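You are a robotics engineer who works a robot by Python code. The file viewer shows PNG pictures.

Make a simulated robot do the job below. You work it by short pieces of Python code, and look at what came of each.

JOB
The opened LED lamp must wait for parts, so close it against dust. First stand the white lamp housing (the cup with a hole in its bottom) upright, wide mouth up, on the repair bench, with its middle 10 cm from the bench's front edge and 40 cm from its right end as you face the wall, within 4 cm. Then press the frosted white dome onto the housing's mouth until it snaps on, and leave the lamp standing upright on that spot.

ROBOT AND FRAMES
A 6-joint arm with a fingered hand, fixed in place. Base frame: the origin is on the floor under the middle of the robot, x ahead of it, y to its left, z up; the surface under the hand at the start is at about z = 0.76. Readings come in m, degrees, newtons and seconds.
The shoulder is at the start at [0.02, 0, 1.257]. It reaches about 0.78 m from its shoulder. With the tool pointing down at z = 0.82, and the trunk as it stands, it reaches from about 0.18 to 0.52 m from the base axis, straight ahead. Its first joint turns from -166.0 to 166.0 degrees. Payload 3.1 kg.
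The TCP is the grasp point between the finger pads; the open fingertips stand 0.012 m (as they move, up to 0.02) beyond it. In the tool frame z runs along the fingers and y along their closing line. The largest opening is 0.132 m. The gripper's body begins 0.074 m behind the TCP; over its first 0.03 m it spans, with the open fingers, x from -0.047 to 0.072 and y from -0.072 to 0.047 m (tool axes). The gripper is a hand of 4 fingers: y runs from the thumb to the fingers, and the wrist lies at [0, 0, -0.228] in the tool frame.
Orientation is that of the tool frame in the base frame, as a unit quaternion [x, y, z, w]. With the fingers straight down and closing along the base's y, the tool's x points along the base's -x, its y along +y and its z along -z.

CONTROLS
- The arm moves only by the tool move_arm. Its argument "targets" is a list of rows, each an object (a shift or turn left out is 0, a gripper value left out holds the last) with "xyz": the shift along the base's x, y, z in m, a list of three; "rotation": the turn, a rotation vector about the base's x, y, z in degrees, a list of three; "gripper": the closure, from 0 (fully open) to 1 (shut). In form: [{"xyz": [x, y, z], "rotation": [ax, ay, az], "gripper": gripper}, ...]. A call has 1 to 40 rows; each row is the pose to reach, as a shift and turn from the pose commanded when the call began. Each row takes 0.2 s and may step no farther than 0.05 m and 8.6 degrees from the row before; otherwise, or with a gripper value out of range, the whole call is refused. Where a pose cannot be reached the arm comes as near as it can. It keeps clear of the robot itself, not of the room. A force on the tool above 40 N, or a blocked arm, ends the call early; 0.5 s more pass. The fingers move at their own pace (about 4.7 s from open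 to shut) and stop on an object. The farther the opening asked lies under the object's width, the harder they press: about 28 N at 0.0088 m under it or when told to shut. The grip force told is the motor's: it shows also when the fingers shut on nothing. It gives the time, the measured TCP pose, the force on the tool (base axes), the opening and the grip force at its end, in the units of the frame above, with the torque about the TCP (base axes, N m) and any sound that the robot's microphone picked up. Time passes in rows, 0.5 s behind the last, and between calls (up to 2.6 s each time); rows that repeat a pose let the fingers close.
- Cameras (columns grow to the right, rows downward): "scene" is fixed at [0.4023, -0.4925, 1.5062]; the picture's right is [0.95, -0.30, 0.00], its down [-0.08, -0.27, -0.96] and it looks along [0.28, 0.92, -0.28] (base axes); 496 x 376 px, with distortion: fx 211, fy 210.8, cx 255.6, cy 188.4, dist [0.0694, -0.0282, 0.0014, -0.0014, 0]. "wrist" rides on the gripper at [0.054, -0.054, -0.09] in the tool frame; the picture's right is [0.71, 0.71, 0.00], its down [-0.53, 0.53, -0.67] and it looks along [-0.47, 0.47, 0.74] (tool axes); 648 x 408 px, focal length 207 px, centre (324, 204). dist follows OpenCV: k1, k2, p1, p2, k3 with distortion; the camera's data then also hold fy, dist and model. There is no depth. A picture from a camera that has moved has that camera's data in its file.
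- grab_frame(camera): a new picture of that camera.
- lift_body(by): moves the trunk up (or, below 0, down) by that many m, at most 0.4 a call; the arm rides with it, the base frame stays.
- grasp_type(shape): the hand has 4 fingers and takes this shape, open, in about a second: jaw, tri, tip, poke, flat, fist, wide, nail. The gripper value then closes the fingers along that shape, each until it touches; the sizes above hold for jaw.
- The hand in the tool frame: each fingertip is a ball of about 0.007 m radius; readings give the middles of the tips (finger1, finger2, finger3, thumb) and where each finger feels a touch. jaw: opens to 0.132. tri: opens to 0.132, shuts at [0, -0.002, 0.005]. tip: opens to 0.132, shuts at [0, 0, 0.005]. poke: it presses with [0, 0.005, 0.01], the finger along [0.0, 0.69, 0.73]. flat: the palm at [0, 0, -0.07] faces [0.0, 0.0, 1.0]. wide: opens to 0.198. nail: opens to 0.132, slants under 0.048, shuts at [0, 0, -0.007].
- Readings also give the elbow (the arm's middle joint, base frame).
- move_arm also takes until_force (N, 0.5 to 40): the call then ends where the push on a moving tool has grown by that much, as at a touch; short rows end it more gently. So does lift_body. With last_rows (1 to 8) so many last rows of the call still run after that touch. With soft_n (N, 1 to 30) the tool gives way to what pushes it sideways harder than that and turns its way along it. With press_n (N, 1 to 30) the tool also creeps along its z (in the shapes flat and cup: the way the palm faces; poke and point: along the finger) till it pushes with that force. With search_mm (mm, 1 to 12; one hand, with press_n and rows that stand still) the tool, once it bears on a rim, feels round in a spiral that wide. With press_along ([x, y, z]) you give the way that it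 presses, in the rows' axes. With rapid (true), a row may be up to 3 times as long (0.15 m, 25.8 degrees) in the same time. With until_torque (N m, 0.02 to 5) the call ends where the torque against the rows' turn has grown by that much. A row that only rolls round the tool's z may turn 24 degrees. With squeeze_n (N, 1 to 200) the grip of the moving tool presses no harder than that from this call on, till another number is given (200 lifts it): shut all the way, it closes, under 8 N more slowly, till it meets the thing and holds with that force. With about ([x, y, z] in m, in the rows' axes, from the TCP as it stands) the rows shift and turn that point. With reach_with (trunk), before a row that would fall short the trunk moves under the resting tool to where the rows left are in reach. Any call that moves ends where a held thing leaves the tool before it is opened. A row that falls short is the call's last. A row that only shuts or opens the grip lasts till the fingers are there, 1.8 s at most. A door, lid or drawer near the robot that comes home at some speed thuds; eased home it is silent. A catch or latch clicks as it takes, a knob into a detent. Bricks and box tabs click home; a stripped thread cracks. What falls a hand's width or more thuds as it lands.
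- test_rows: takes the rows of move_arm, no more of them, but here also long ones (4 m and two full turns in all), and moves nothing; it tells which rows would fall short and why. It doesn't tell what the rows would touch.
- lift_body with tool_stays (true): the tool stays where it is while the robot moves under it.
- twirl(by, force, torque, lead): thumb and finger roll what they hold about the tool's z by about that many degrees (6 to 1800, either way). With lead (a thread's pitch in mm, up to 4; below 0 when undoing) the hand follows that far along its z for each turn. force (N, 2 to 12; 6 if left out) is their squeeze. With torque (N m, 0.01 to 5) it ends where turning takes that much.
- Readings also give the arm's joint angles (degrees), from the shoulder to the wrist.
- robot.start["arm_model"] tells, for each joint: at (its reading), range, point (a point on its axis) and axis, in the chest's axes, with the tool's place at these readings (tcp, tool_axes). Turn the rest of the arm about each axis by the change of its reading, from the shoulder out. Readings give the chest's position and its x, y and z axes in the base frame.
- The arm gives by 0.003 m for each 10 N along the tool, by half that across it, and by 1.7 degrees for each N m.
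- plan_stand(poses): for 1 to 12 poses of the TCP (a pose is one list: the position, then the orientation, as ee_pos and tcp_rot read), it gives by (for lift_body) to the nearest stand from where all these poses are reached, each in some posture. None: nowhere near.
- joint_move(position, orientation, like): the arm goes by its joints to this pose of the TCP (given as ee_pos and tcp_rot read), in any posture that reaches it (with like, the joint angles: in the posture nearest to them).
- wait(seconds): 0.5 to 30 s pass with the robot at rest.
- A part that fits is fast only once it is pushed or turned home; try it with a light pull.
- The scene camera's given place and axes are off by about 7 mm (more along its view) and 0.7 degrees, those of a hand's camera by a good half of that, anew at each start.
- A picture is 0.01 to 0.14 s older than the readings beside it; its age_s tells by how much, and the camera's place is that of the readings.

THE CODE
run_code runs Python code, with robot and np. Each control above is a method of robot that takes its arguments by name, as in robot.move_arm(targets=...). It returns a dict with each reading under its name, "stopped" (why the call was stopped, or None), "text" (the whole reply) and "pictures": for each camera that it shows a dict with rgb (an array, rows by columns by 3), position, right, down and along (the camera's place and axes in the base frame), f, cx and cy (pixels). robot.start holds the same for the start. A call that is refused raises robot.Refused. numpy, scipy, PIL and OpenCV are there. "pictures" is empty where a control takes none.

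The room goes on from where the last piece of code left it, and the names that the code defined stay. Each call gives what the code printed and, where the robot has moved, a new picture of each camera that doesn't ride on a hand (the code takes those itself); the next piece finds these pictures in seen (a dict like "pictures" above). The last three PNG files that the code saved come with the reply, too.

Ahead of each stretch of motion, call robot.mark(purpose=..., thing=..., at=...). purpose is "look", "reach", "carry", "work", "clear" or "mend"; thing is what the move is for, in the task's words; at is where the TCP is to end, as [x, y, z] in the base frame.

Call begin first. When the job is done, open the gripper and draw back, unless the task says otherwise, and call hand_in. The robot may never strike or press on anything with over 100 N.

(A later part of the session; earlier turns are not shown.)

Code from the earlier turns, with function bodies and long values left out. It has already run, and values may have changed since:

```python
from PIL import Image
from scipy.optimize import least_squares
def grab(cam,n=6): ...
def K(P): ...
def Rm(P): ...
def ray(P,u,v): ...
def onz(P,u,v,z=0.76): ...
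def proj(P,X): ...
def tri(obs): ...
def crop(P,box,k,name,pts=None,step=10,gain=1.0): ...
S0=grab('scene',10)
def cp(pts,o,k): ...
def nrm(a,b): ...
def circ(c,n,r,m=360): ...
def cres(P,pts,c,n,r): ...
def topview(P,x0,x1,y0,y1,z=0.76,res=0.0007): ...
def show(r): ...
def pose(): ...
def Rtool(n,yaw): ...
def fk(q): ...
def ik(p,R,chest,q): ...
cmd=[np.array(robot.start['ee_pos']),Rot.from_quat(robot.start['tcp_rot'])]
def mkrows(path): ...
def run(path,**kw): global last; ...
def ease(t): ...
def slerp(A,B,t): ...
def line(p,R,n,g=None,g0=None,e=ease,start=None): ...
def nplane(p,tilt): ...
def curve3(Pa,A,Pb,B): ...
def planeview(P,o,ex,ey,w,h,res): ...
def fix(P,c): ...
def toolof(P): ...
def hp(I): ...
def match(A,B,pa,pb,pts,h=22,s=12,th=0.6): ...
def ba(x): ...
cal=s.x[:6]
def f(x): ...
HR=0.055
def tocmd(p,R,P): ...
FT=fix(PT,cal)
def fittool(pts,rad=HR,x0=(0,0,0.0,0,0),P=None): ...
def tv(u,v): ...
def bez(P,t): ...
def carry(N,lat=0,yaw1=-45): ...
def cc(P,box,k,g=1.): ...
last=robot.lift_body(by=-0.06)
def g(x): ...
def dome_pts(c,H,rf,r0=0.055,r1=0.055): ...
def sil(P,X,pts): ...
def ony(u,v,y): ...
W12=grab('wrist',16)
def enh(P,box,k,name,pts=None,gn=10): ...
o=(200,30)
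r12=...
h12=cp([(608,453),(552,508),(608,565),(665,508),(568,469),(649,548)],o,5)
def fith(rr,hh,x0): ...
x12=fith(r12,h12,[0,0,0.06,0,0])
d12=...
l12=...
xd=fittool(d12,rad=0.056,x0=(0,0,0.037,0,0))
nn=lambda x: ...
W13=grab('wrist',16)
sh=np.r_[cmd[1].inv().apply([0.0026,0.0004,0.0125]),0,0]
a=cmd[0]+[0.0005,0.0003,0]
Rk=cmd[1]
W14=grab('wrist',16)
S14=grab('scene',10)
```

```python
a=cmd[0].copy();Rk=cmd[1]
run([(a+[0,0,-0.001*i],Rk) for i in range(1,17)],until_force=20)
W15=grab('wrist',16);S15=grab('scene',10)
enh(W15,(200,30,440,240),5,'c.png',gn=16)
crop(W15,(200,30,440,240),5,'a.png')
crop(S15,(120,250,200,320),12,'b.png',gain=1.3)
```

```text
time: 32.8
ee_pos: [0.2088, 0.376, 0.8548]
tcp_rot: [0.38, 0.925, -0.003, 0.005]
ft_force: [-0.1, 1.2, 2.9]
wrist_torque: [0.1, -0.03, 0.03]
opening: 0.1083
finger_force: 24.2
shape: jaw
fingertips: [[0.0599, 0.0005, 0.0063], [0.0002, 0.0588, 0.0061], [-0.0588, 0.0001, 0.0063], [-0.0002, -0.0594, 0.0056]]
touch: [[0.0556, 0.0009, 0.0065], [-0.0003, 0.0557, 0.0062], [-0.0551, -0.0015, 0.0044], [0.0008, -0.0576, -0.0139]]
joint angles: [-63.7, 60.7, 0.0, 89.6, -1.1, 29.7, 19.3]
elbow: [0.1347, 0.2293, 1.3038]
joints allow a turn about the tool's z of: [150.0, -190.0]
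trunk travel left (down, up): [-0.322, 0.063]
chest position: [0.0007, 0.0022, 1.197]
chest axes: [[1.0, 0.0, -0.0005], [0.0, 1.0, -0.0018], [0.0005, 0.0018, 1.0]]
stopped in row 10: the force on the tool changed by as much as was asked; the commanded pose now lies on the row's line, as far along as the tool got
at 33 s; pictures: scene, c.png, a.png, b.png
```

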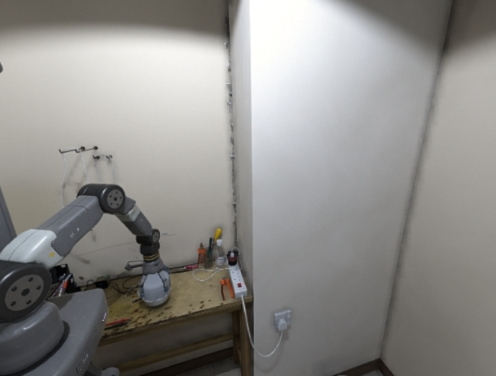

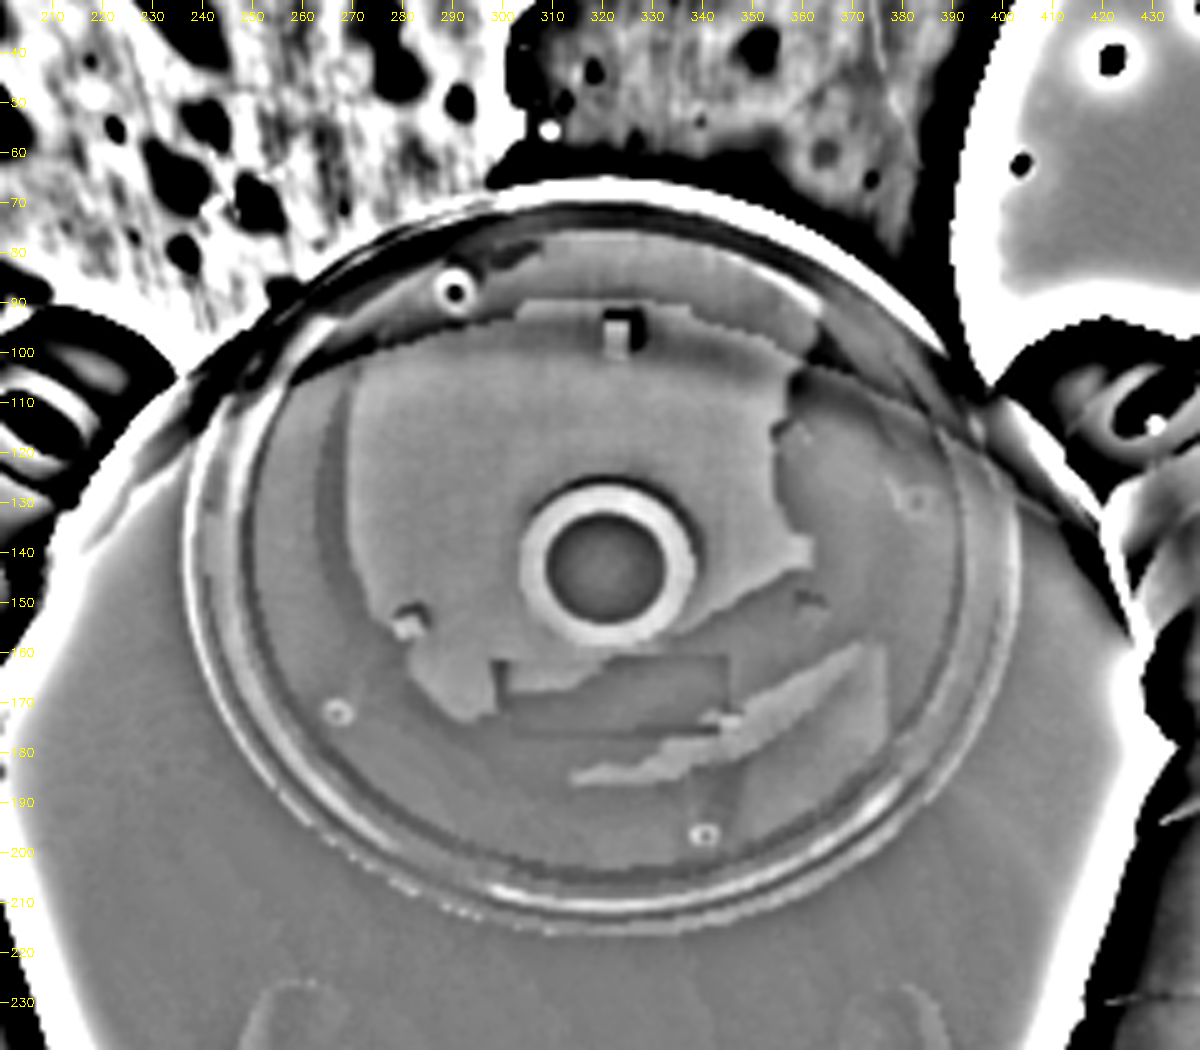

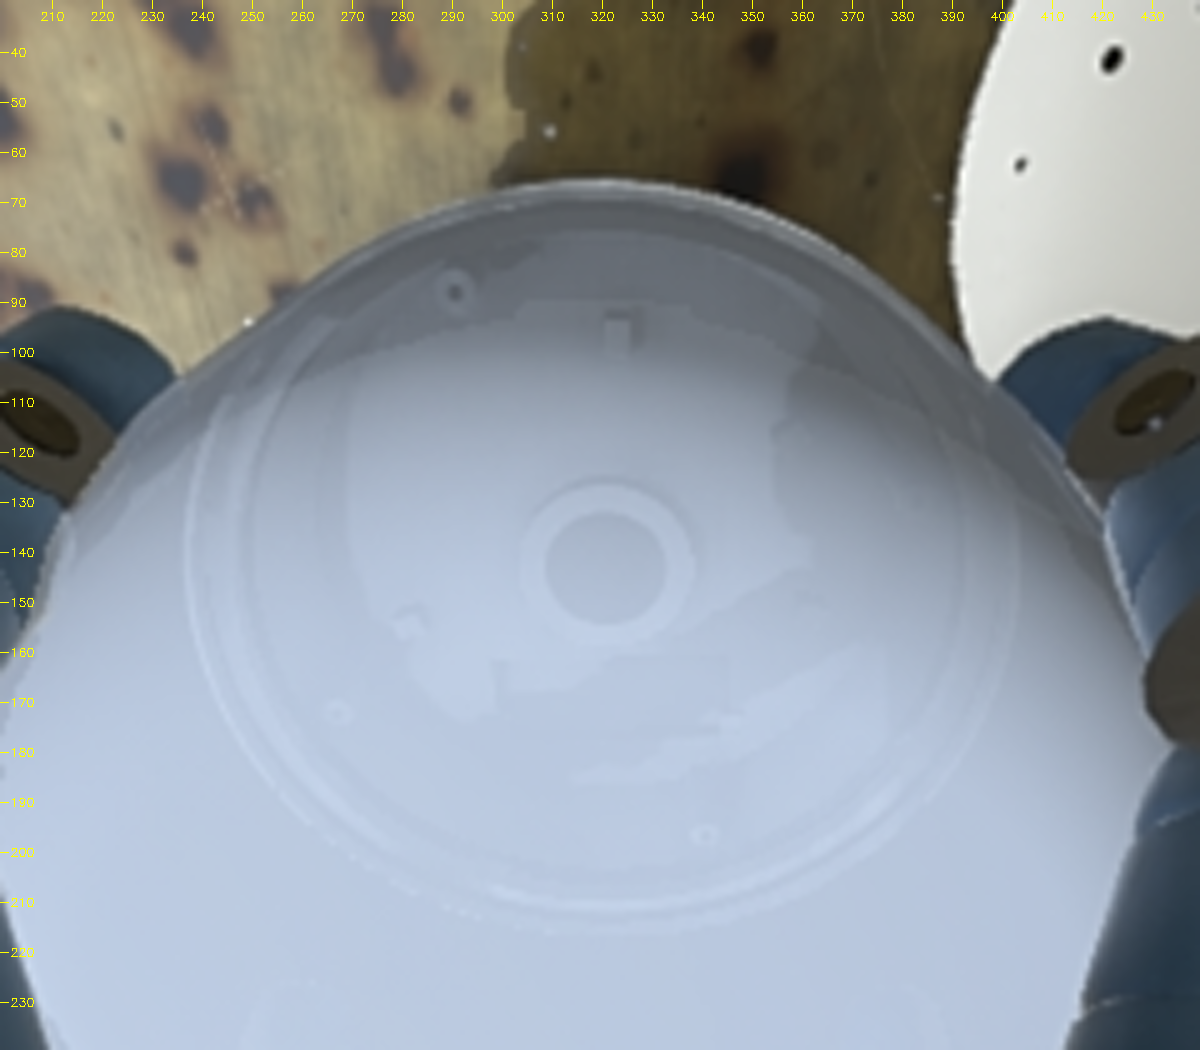

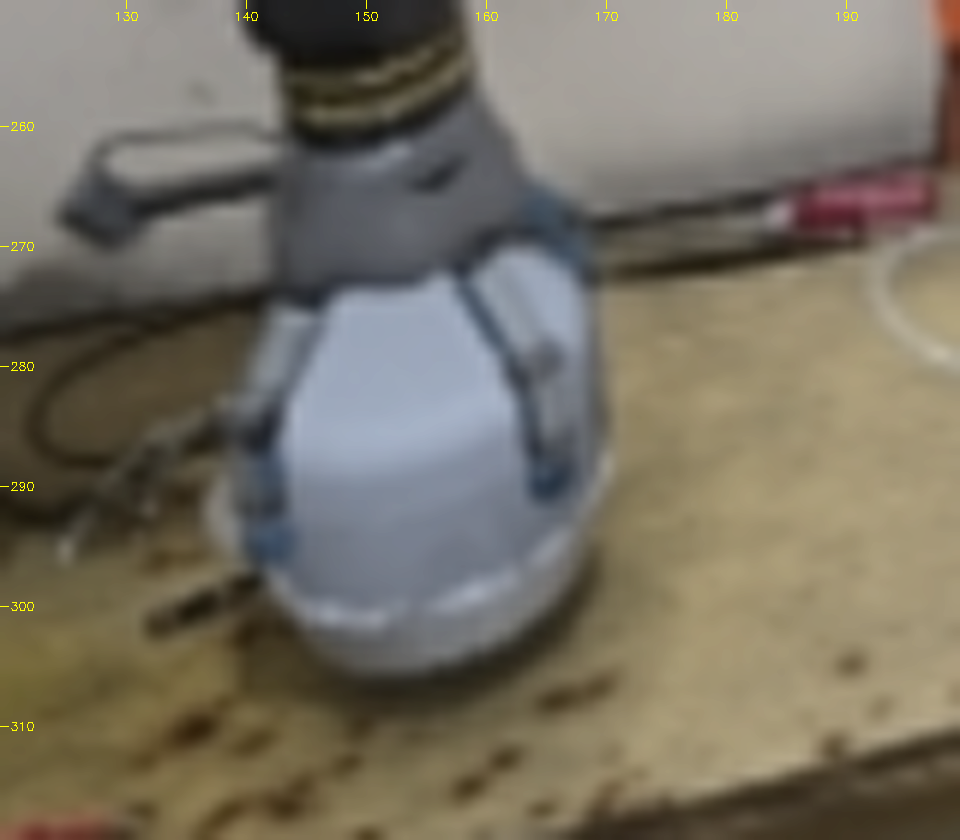

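```python
robot.mark(purpose='work',thing='frosted white dome',at=[0.209,0.376,0.862])
seat=cmd[0].copy()
run(line(seat+[0,0,0.0075],cmd[1],3))
W16=grab('wrist',16);S16=grab('scene',10)
enh(W16,(200,30,440,240),5,'c.png',gn=16)
crop(S16,(120,250,200,320),12,'b.png',gain=1.3)
```

```text
time: 33.6
ee_pos: [0.2076, 0.3753, 0.8601]
tcp_rot: [0.38, 0.925, -0.003, 0.004]
ft_force: [0.0, -0.7, -0.4]
wrist_torque: [-0.02, -0.03, 0.0]
opening: 0.1083
finger_force: 24.0
shape: jaw
fingertips: [[0.0599, 0.0005, 0.0063], [0.0002, 0.0588, 0.0061], [-0.0588, 0.0001, 0.0063], [-0.0002, -0.0594, 0.0056]]
touch: [[0.0557, 0.002, 0.0062], [-0.0009, 0.0556, 0.0069], [-0.056, -0.0013, 0.0051], [0.001, -0.0571, -0.0135]]
joint angles: [-63.7, 59.7, 0.0, 90.2, -1.1, 30.3, 19.4]
elbow: [0.1299, 0.2276, 1.3075]
joints allow a turn about the tool's z of: [150.0, -190.0]
trunk travel left (down, up): [-0.322, 0.063]
chest position: [0.0009, 0.0023, 1.1971]
chest axes: [[1.0, 0.0, -0.0007], [0.0, 1.0, -0.002], [0.0007, 0.002, 1.0]]
at 34 s; pictures: scene, c.png, b.png
```

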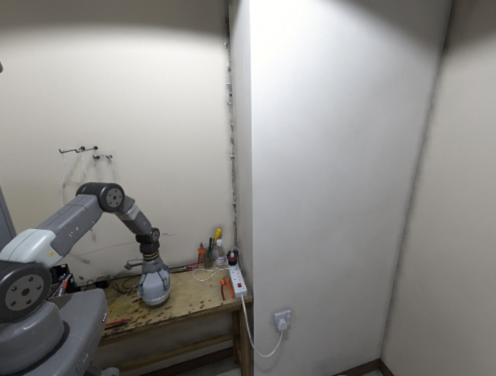

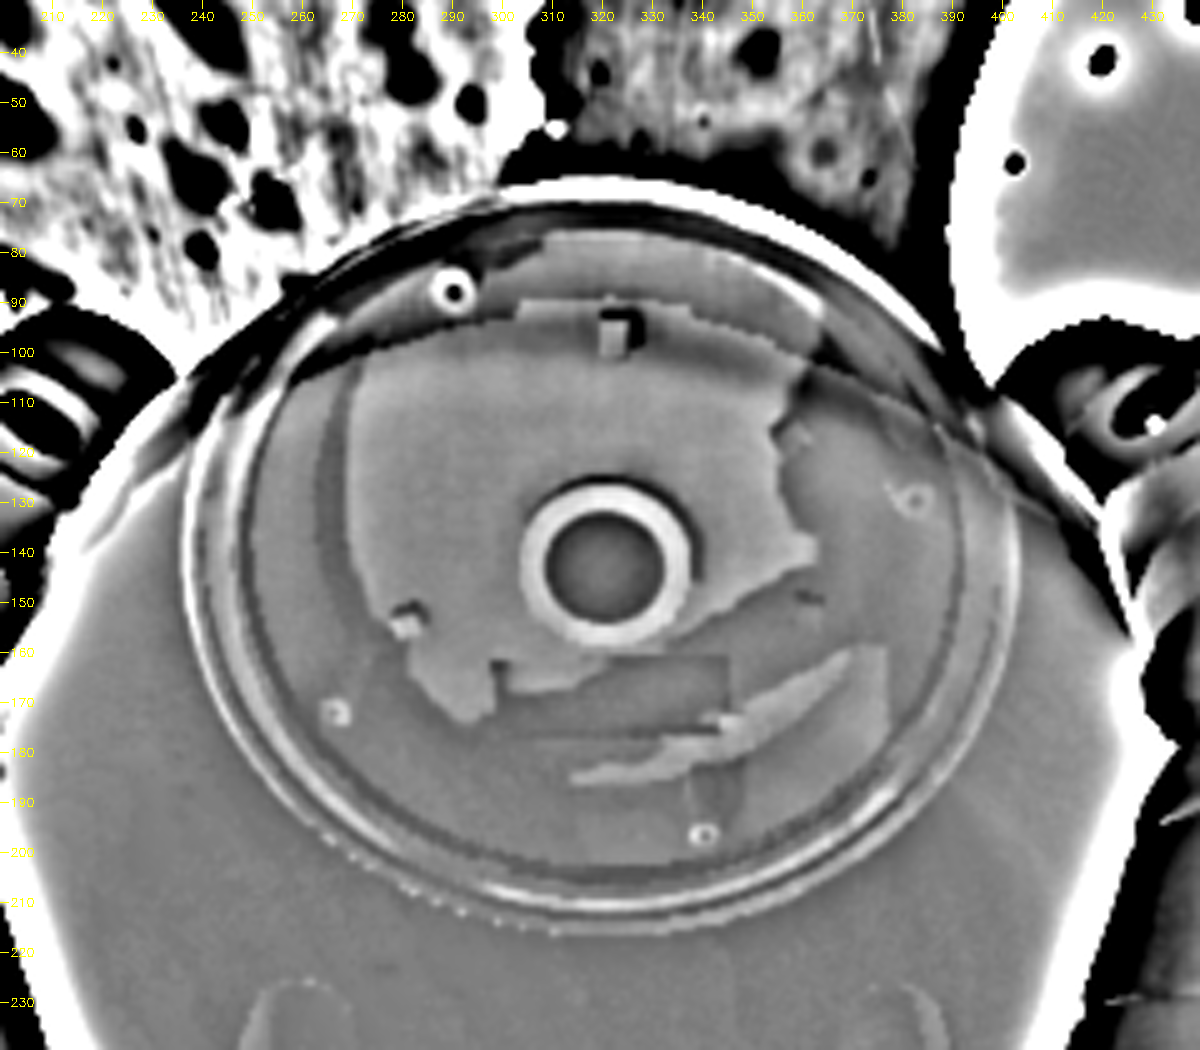

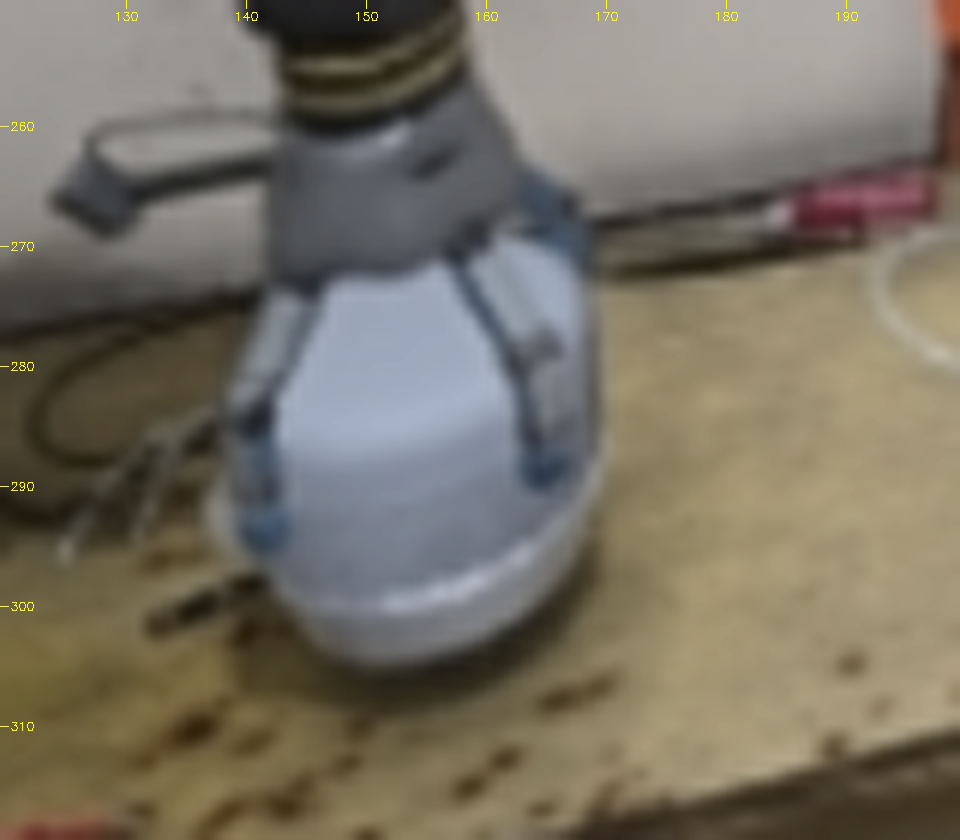

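```python
robot.mark(purpose='carry',thing='closed LED lamp',at=[float(v) for v in seat])
a=cmd[0].copy();Rk=cmd[1]
run([(a+[0,0,-0.0015*i],Rk) for i in range(1,10)],until_force=2.5)
if last['stopped'] and last['ee_pos'][2]<0.8575:
    robot.mark(purpose='clear',thing='closed LED lamp',at=[0.2,0.376,0.97])
    run([(cmd[0],cmd[1],0.0)])
W17=grab('wrist',8);S17=grab('scene',10)
crop(W17,(120,0,530,340),3,'a.png',step=20)
crop(S17,(120,250,200,320),12,'b.png',gain=1.3)
```

```text
time: 35.4
ee_pos: [0.2076, 0.3757, 0.856]
tcp_rot: [0.38, 0.925, -0.003, 0.005]
ft_force: [0.1, -0.6, 0.7]
wrist_torque: [0.0, 0.0, 0.01]
opening: 0.1083
finger_force: 24.7
shape: jaw
fingertips: [[0.0599, 0.0005, 0.0063], [0.0002, 0.0588, 0.0061], [-0.0588, 0.0001, 0.0063], [-0.0002, -0.0594, 0.0056]]
touch: [[0.0561, 0.0008, 0.0065], [-0.0013, 0.0564, 0.0059], [-0.0549, -0.0004, 0.0045], [0.0004, -0.0567, -0.0138]]
joint angles: [-63.8, 60.7, 0.0, 89.6, -1.1, 29.9, 19.4]
elbow: [0.1339, 0.2296, 1.3052]
joints allow a turn about the tool's z of: [150.0, -190.0]
trunk travel left (down, up): [-0.322, 0.063]
chest position: [0.0008, 0.0023, 1.1971]
chest axes: [[1.0, 0.0, -0.0006], [0.0, 1.0, -0.0019], [0.0006, 0.0019, 1.0]]
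stopped in row 6: the force on the tool changed by as much as was asked; the commanded pose now lies on the row's line, as far along as the tool got
time: 36.6
ee_pos: [0.2077, 0.3757, 0.8557]
tcp_rot: [0.38, 0.925, -0.003, 0.005]
ft_force: [-0.1, -0.3, 0.0]
mean force: [0.03, -0.17, 0.29]
wrist_torque: [0.03, -0.02, 0.05]
opening: 0.1319
finger_force: 0.2
shape: jaw
fingertips: [[0.0729, 0.0001, 0.0062], [-0.0002, 0.0733, 0.0051], [-0.0732, -0.0006, 0.0051], [-0.0003, -0.0727, 0.0051]]
joint angles: [-63.8, 60.8, 0.0, 89.6, -1.1, 29.9, 19.5]
elbow: [0.1339, 0.2296, 1.3052]
joints allow a turn about the tool's z of: [150.0, -190.0]
trunk travel left (down, up): [-0.322, 0.063]
chest position: [0.0009, 0.0023, 1.1971]
chest axes: [[1.0, 0.0, -0.0007], [0.0, 1.0, -0.002], [0.0007, 0.002, 1.0]]
at 37 s; pictures: scene, a.png, b.png
```

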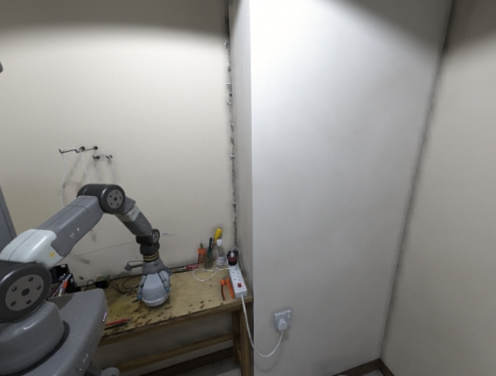

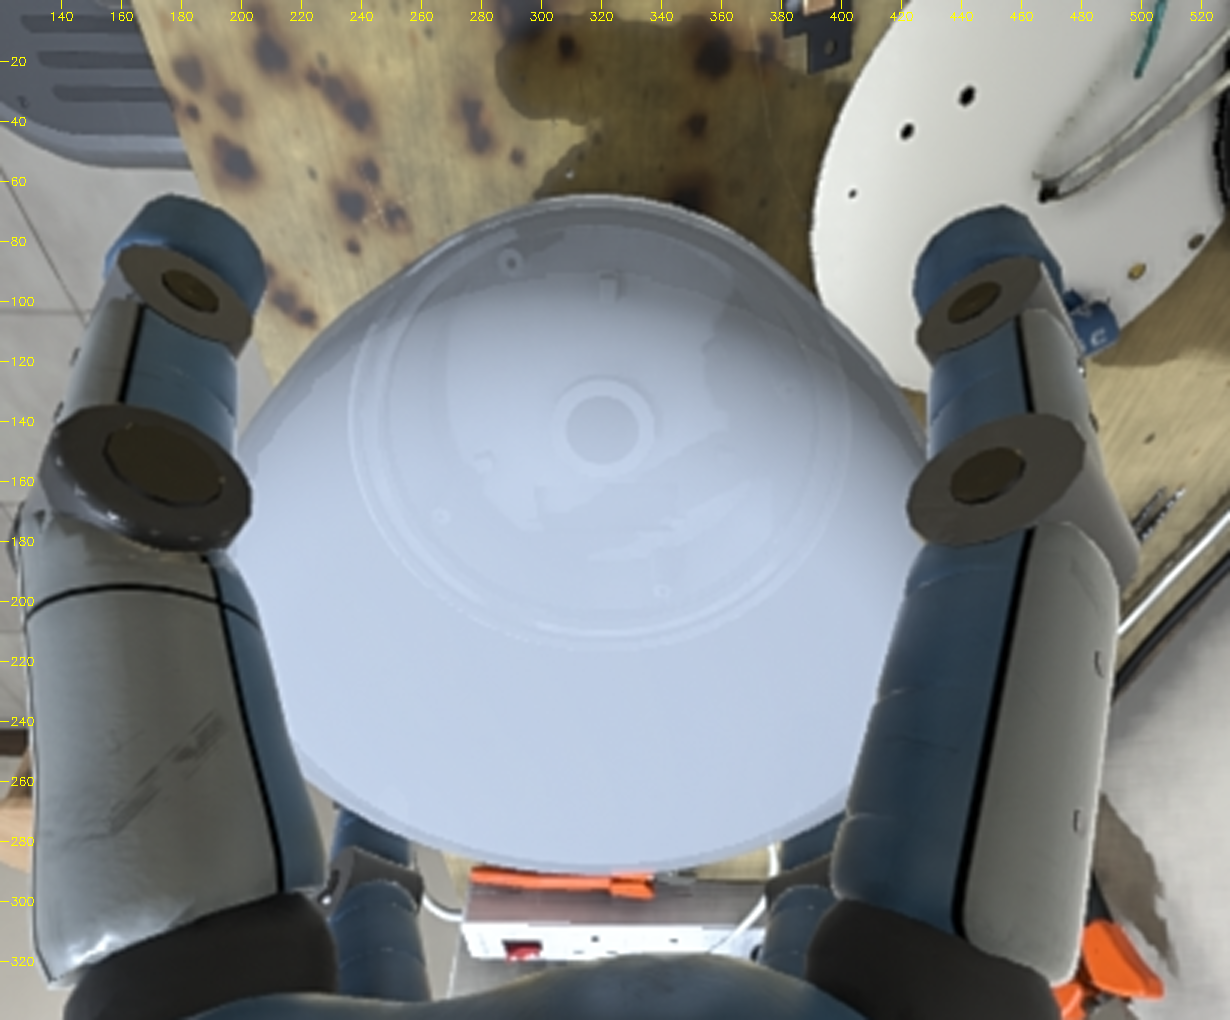

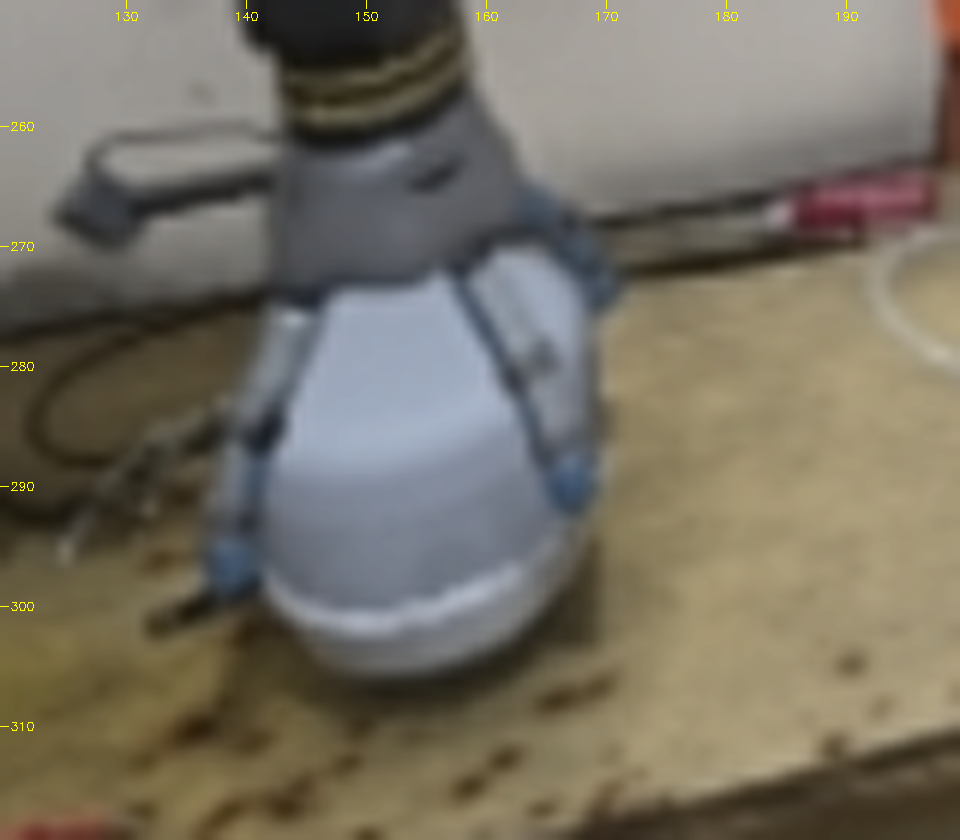

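```python
e=cmd[0]+[0,0,0.145]
robot.mark(purpose='clear',thing='closed LED lamp',at=[float(v) for v in e])
run(line(e,cmd[1],10,g=0))
W18=grab('wrist',8);S18=grab('scene',10);F18=fix(W18,cal)
crop(W18,(0,0,648,408),2,'a.png',step=50,pts=proj(F18,circ(np.array([0.209,0.376,0.816]),np.array([0,0,1.]),0.056,40)))
Image.fromarray(np.vstack([cc(S0,(90,220,260,345),5,.8),cc(S18,(90,220,260,345),5,.8)])).save('b.png')
Image.fromarray(topview(F18,0.08,0.7,0.2,0.63,res=0.0005)).save('c.png')
```

```text
time: 38.9
ee_pos: [0.2087, 0.3742, 0.9993]
tcp_rot: [0.38, 0.925, -0.003, 0.004]
ft_force: [-0.5, 0.0, 0.5]
wrist_torque: [-0.01, 0.0, -0.02]
opening: 0.1319
finger_force: 0.0
shape: jaw
fingertips: [[0.0729, 0.0001, 0.0062], [-0.0002, 0.0733, 0.0051], [-0.0732, -0.0006, 0.0051], [-0.0003, -0.0727, 0.0051]]
joint angles: [-63.5, 39.1, 0.0, 94.3, -0.8, 46.7, 18.7]
elbow: [0.1086, 0.1802, 1.3894]
joints allow a turn about the tool's z of: [150.0, -190.0]
trunk travel left (down, up): [-0.322, 0.063]
chest position: [0.0008, 0.0022, 1.1971]
chest axes: [[1.0, 0.0, -0.0006], [0.0, 1.0, -0.0018], [0.0006, 0.0018, 1.0]]
at 39 s; pictures: scene, a.png, b.png, c.png
```

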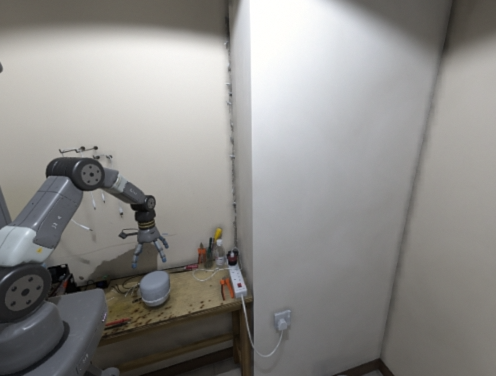

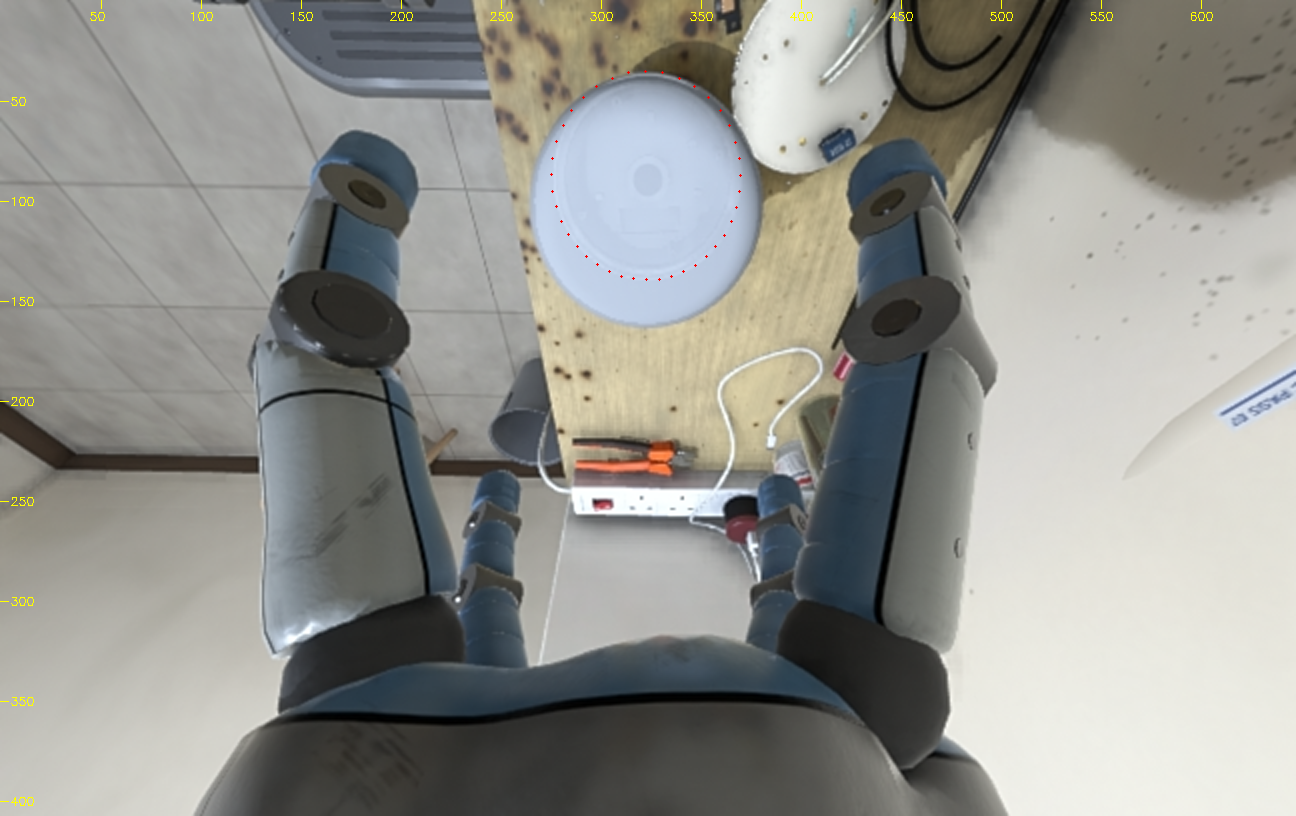

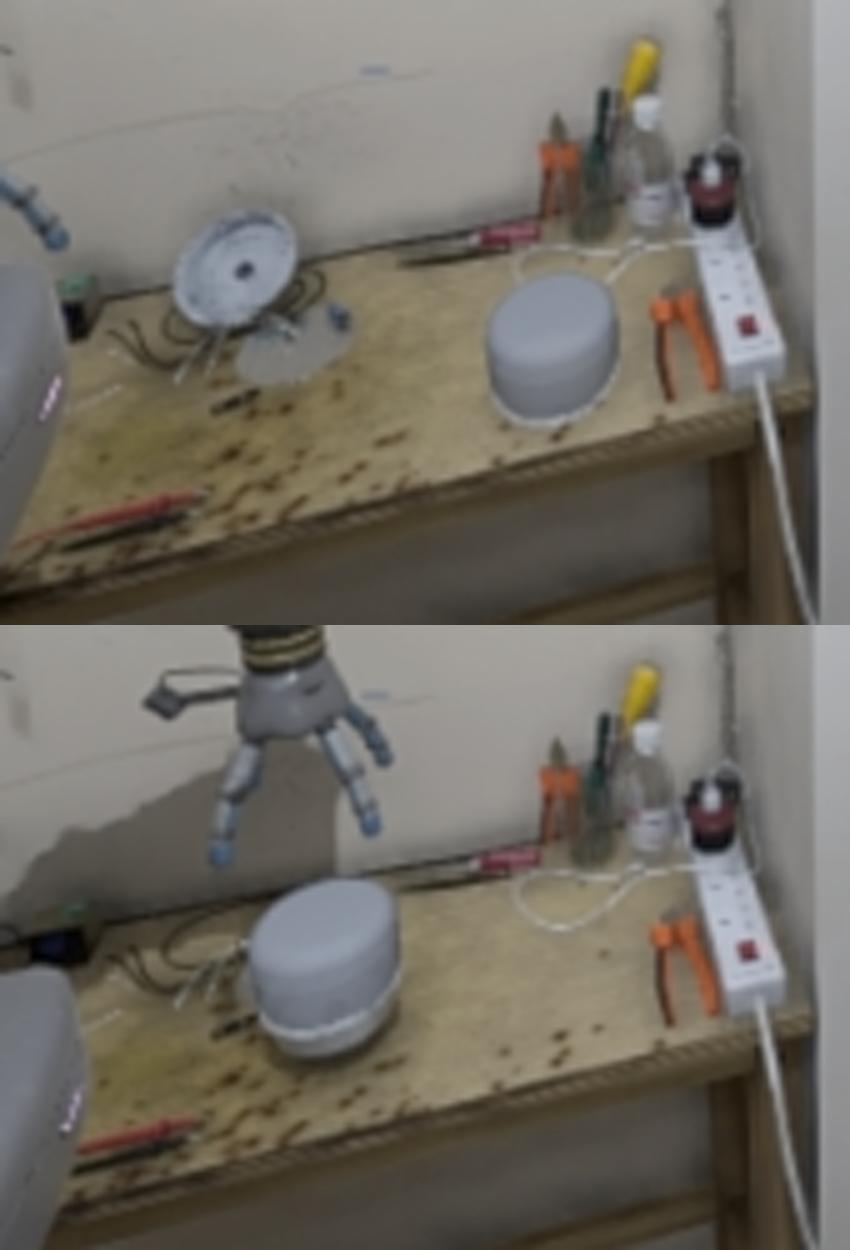

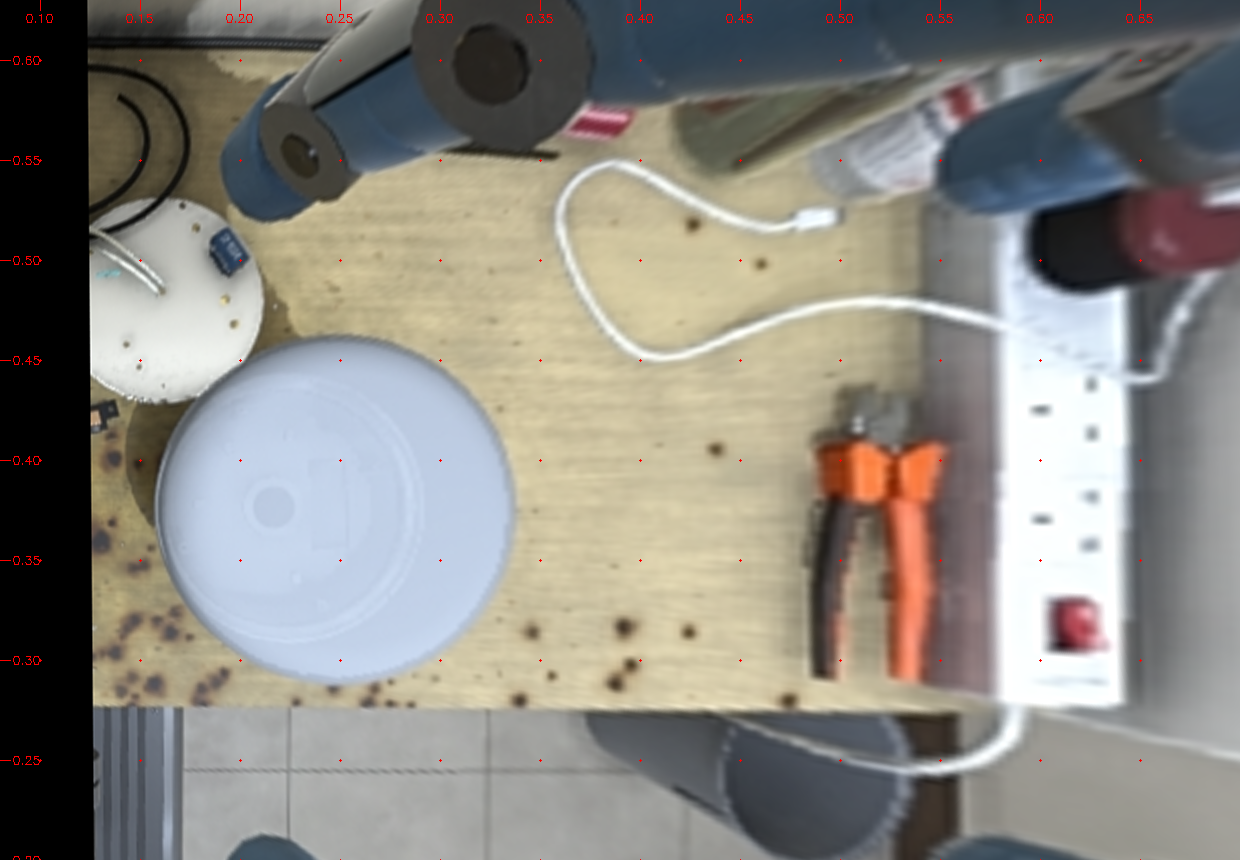

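Request:
hand_in()

```text
Handed in.
```

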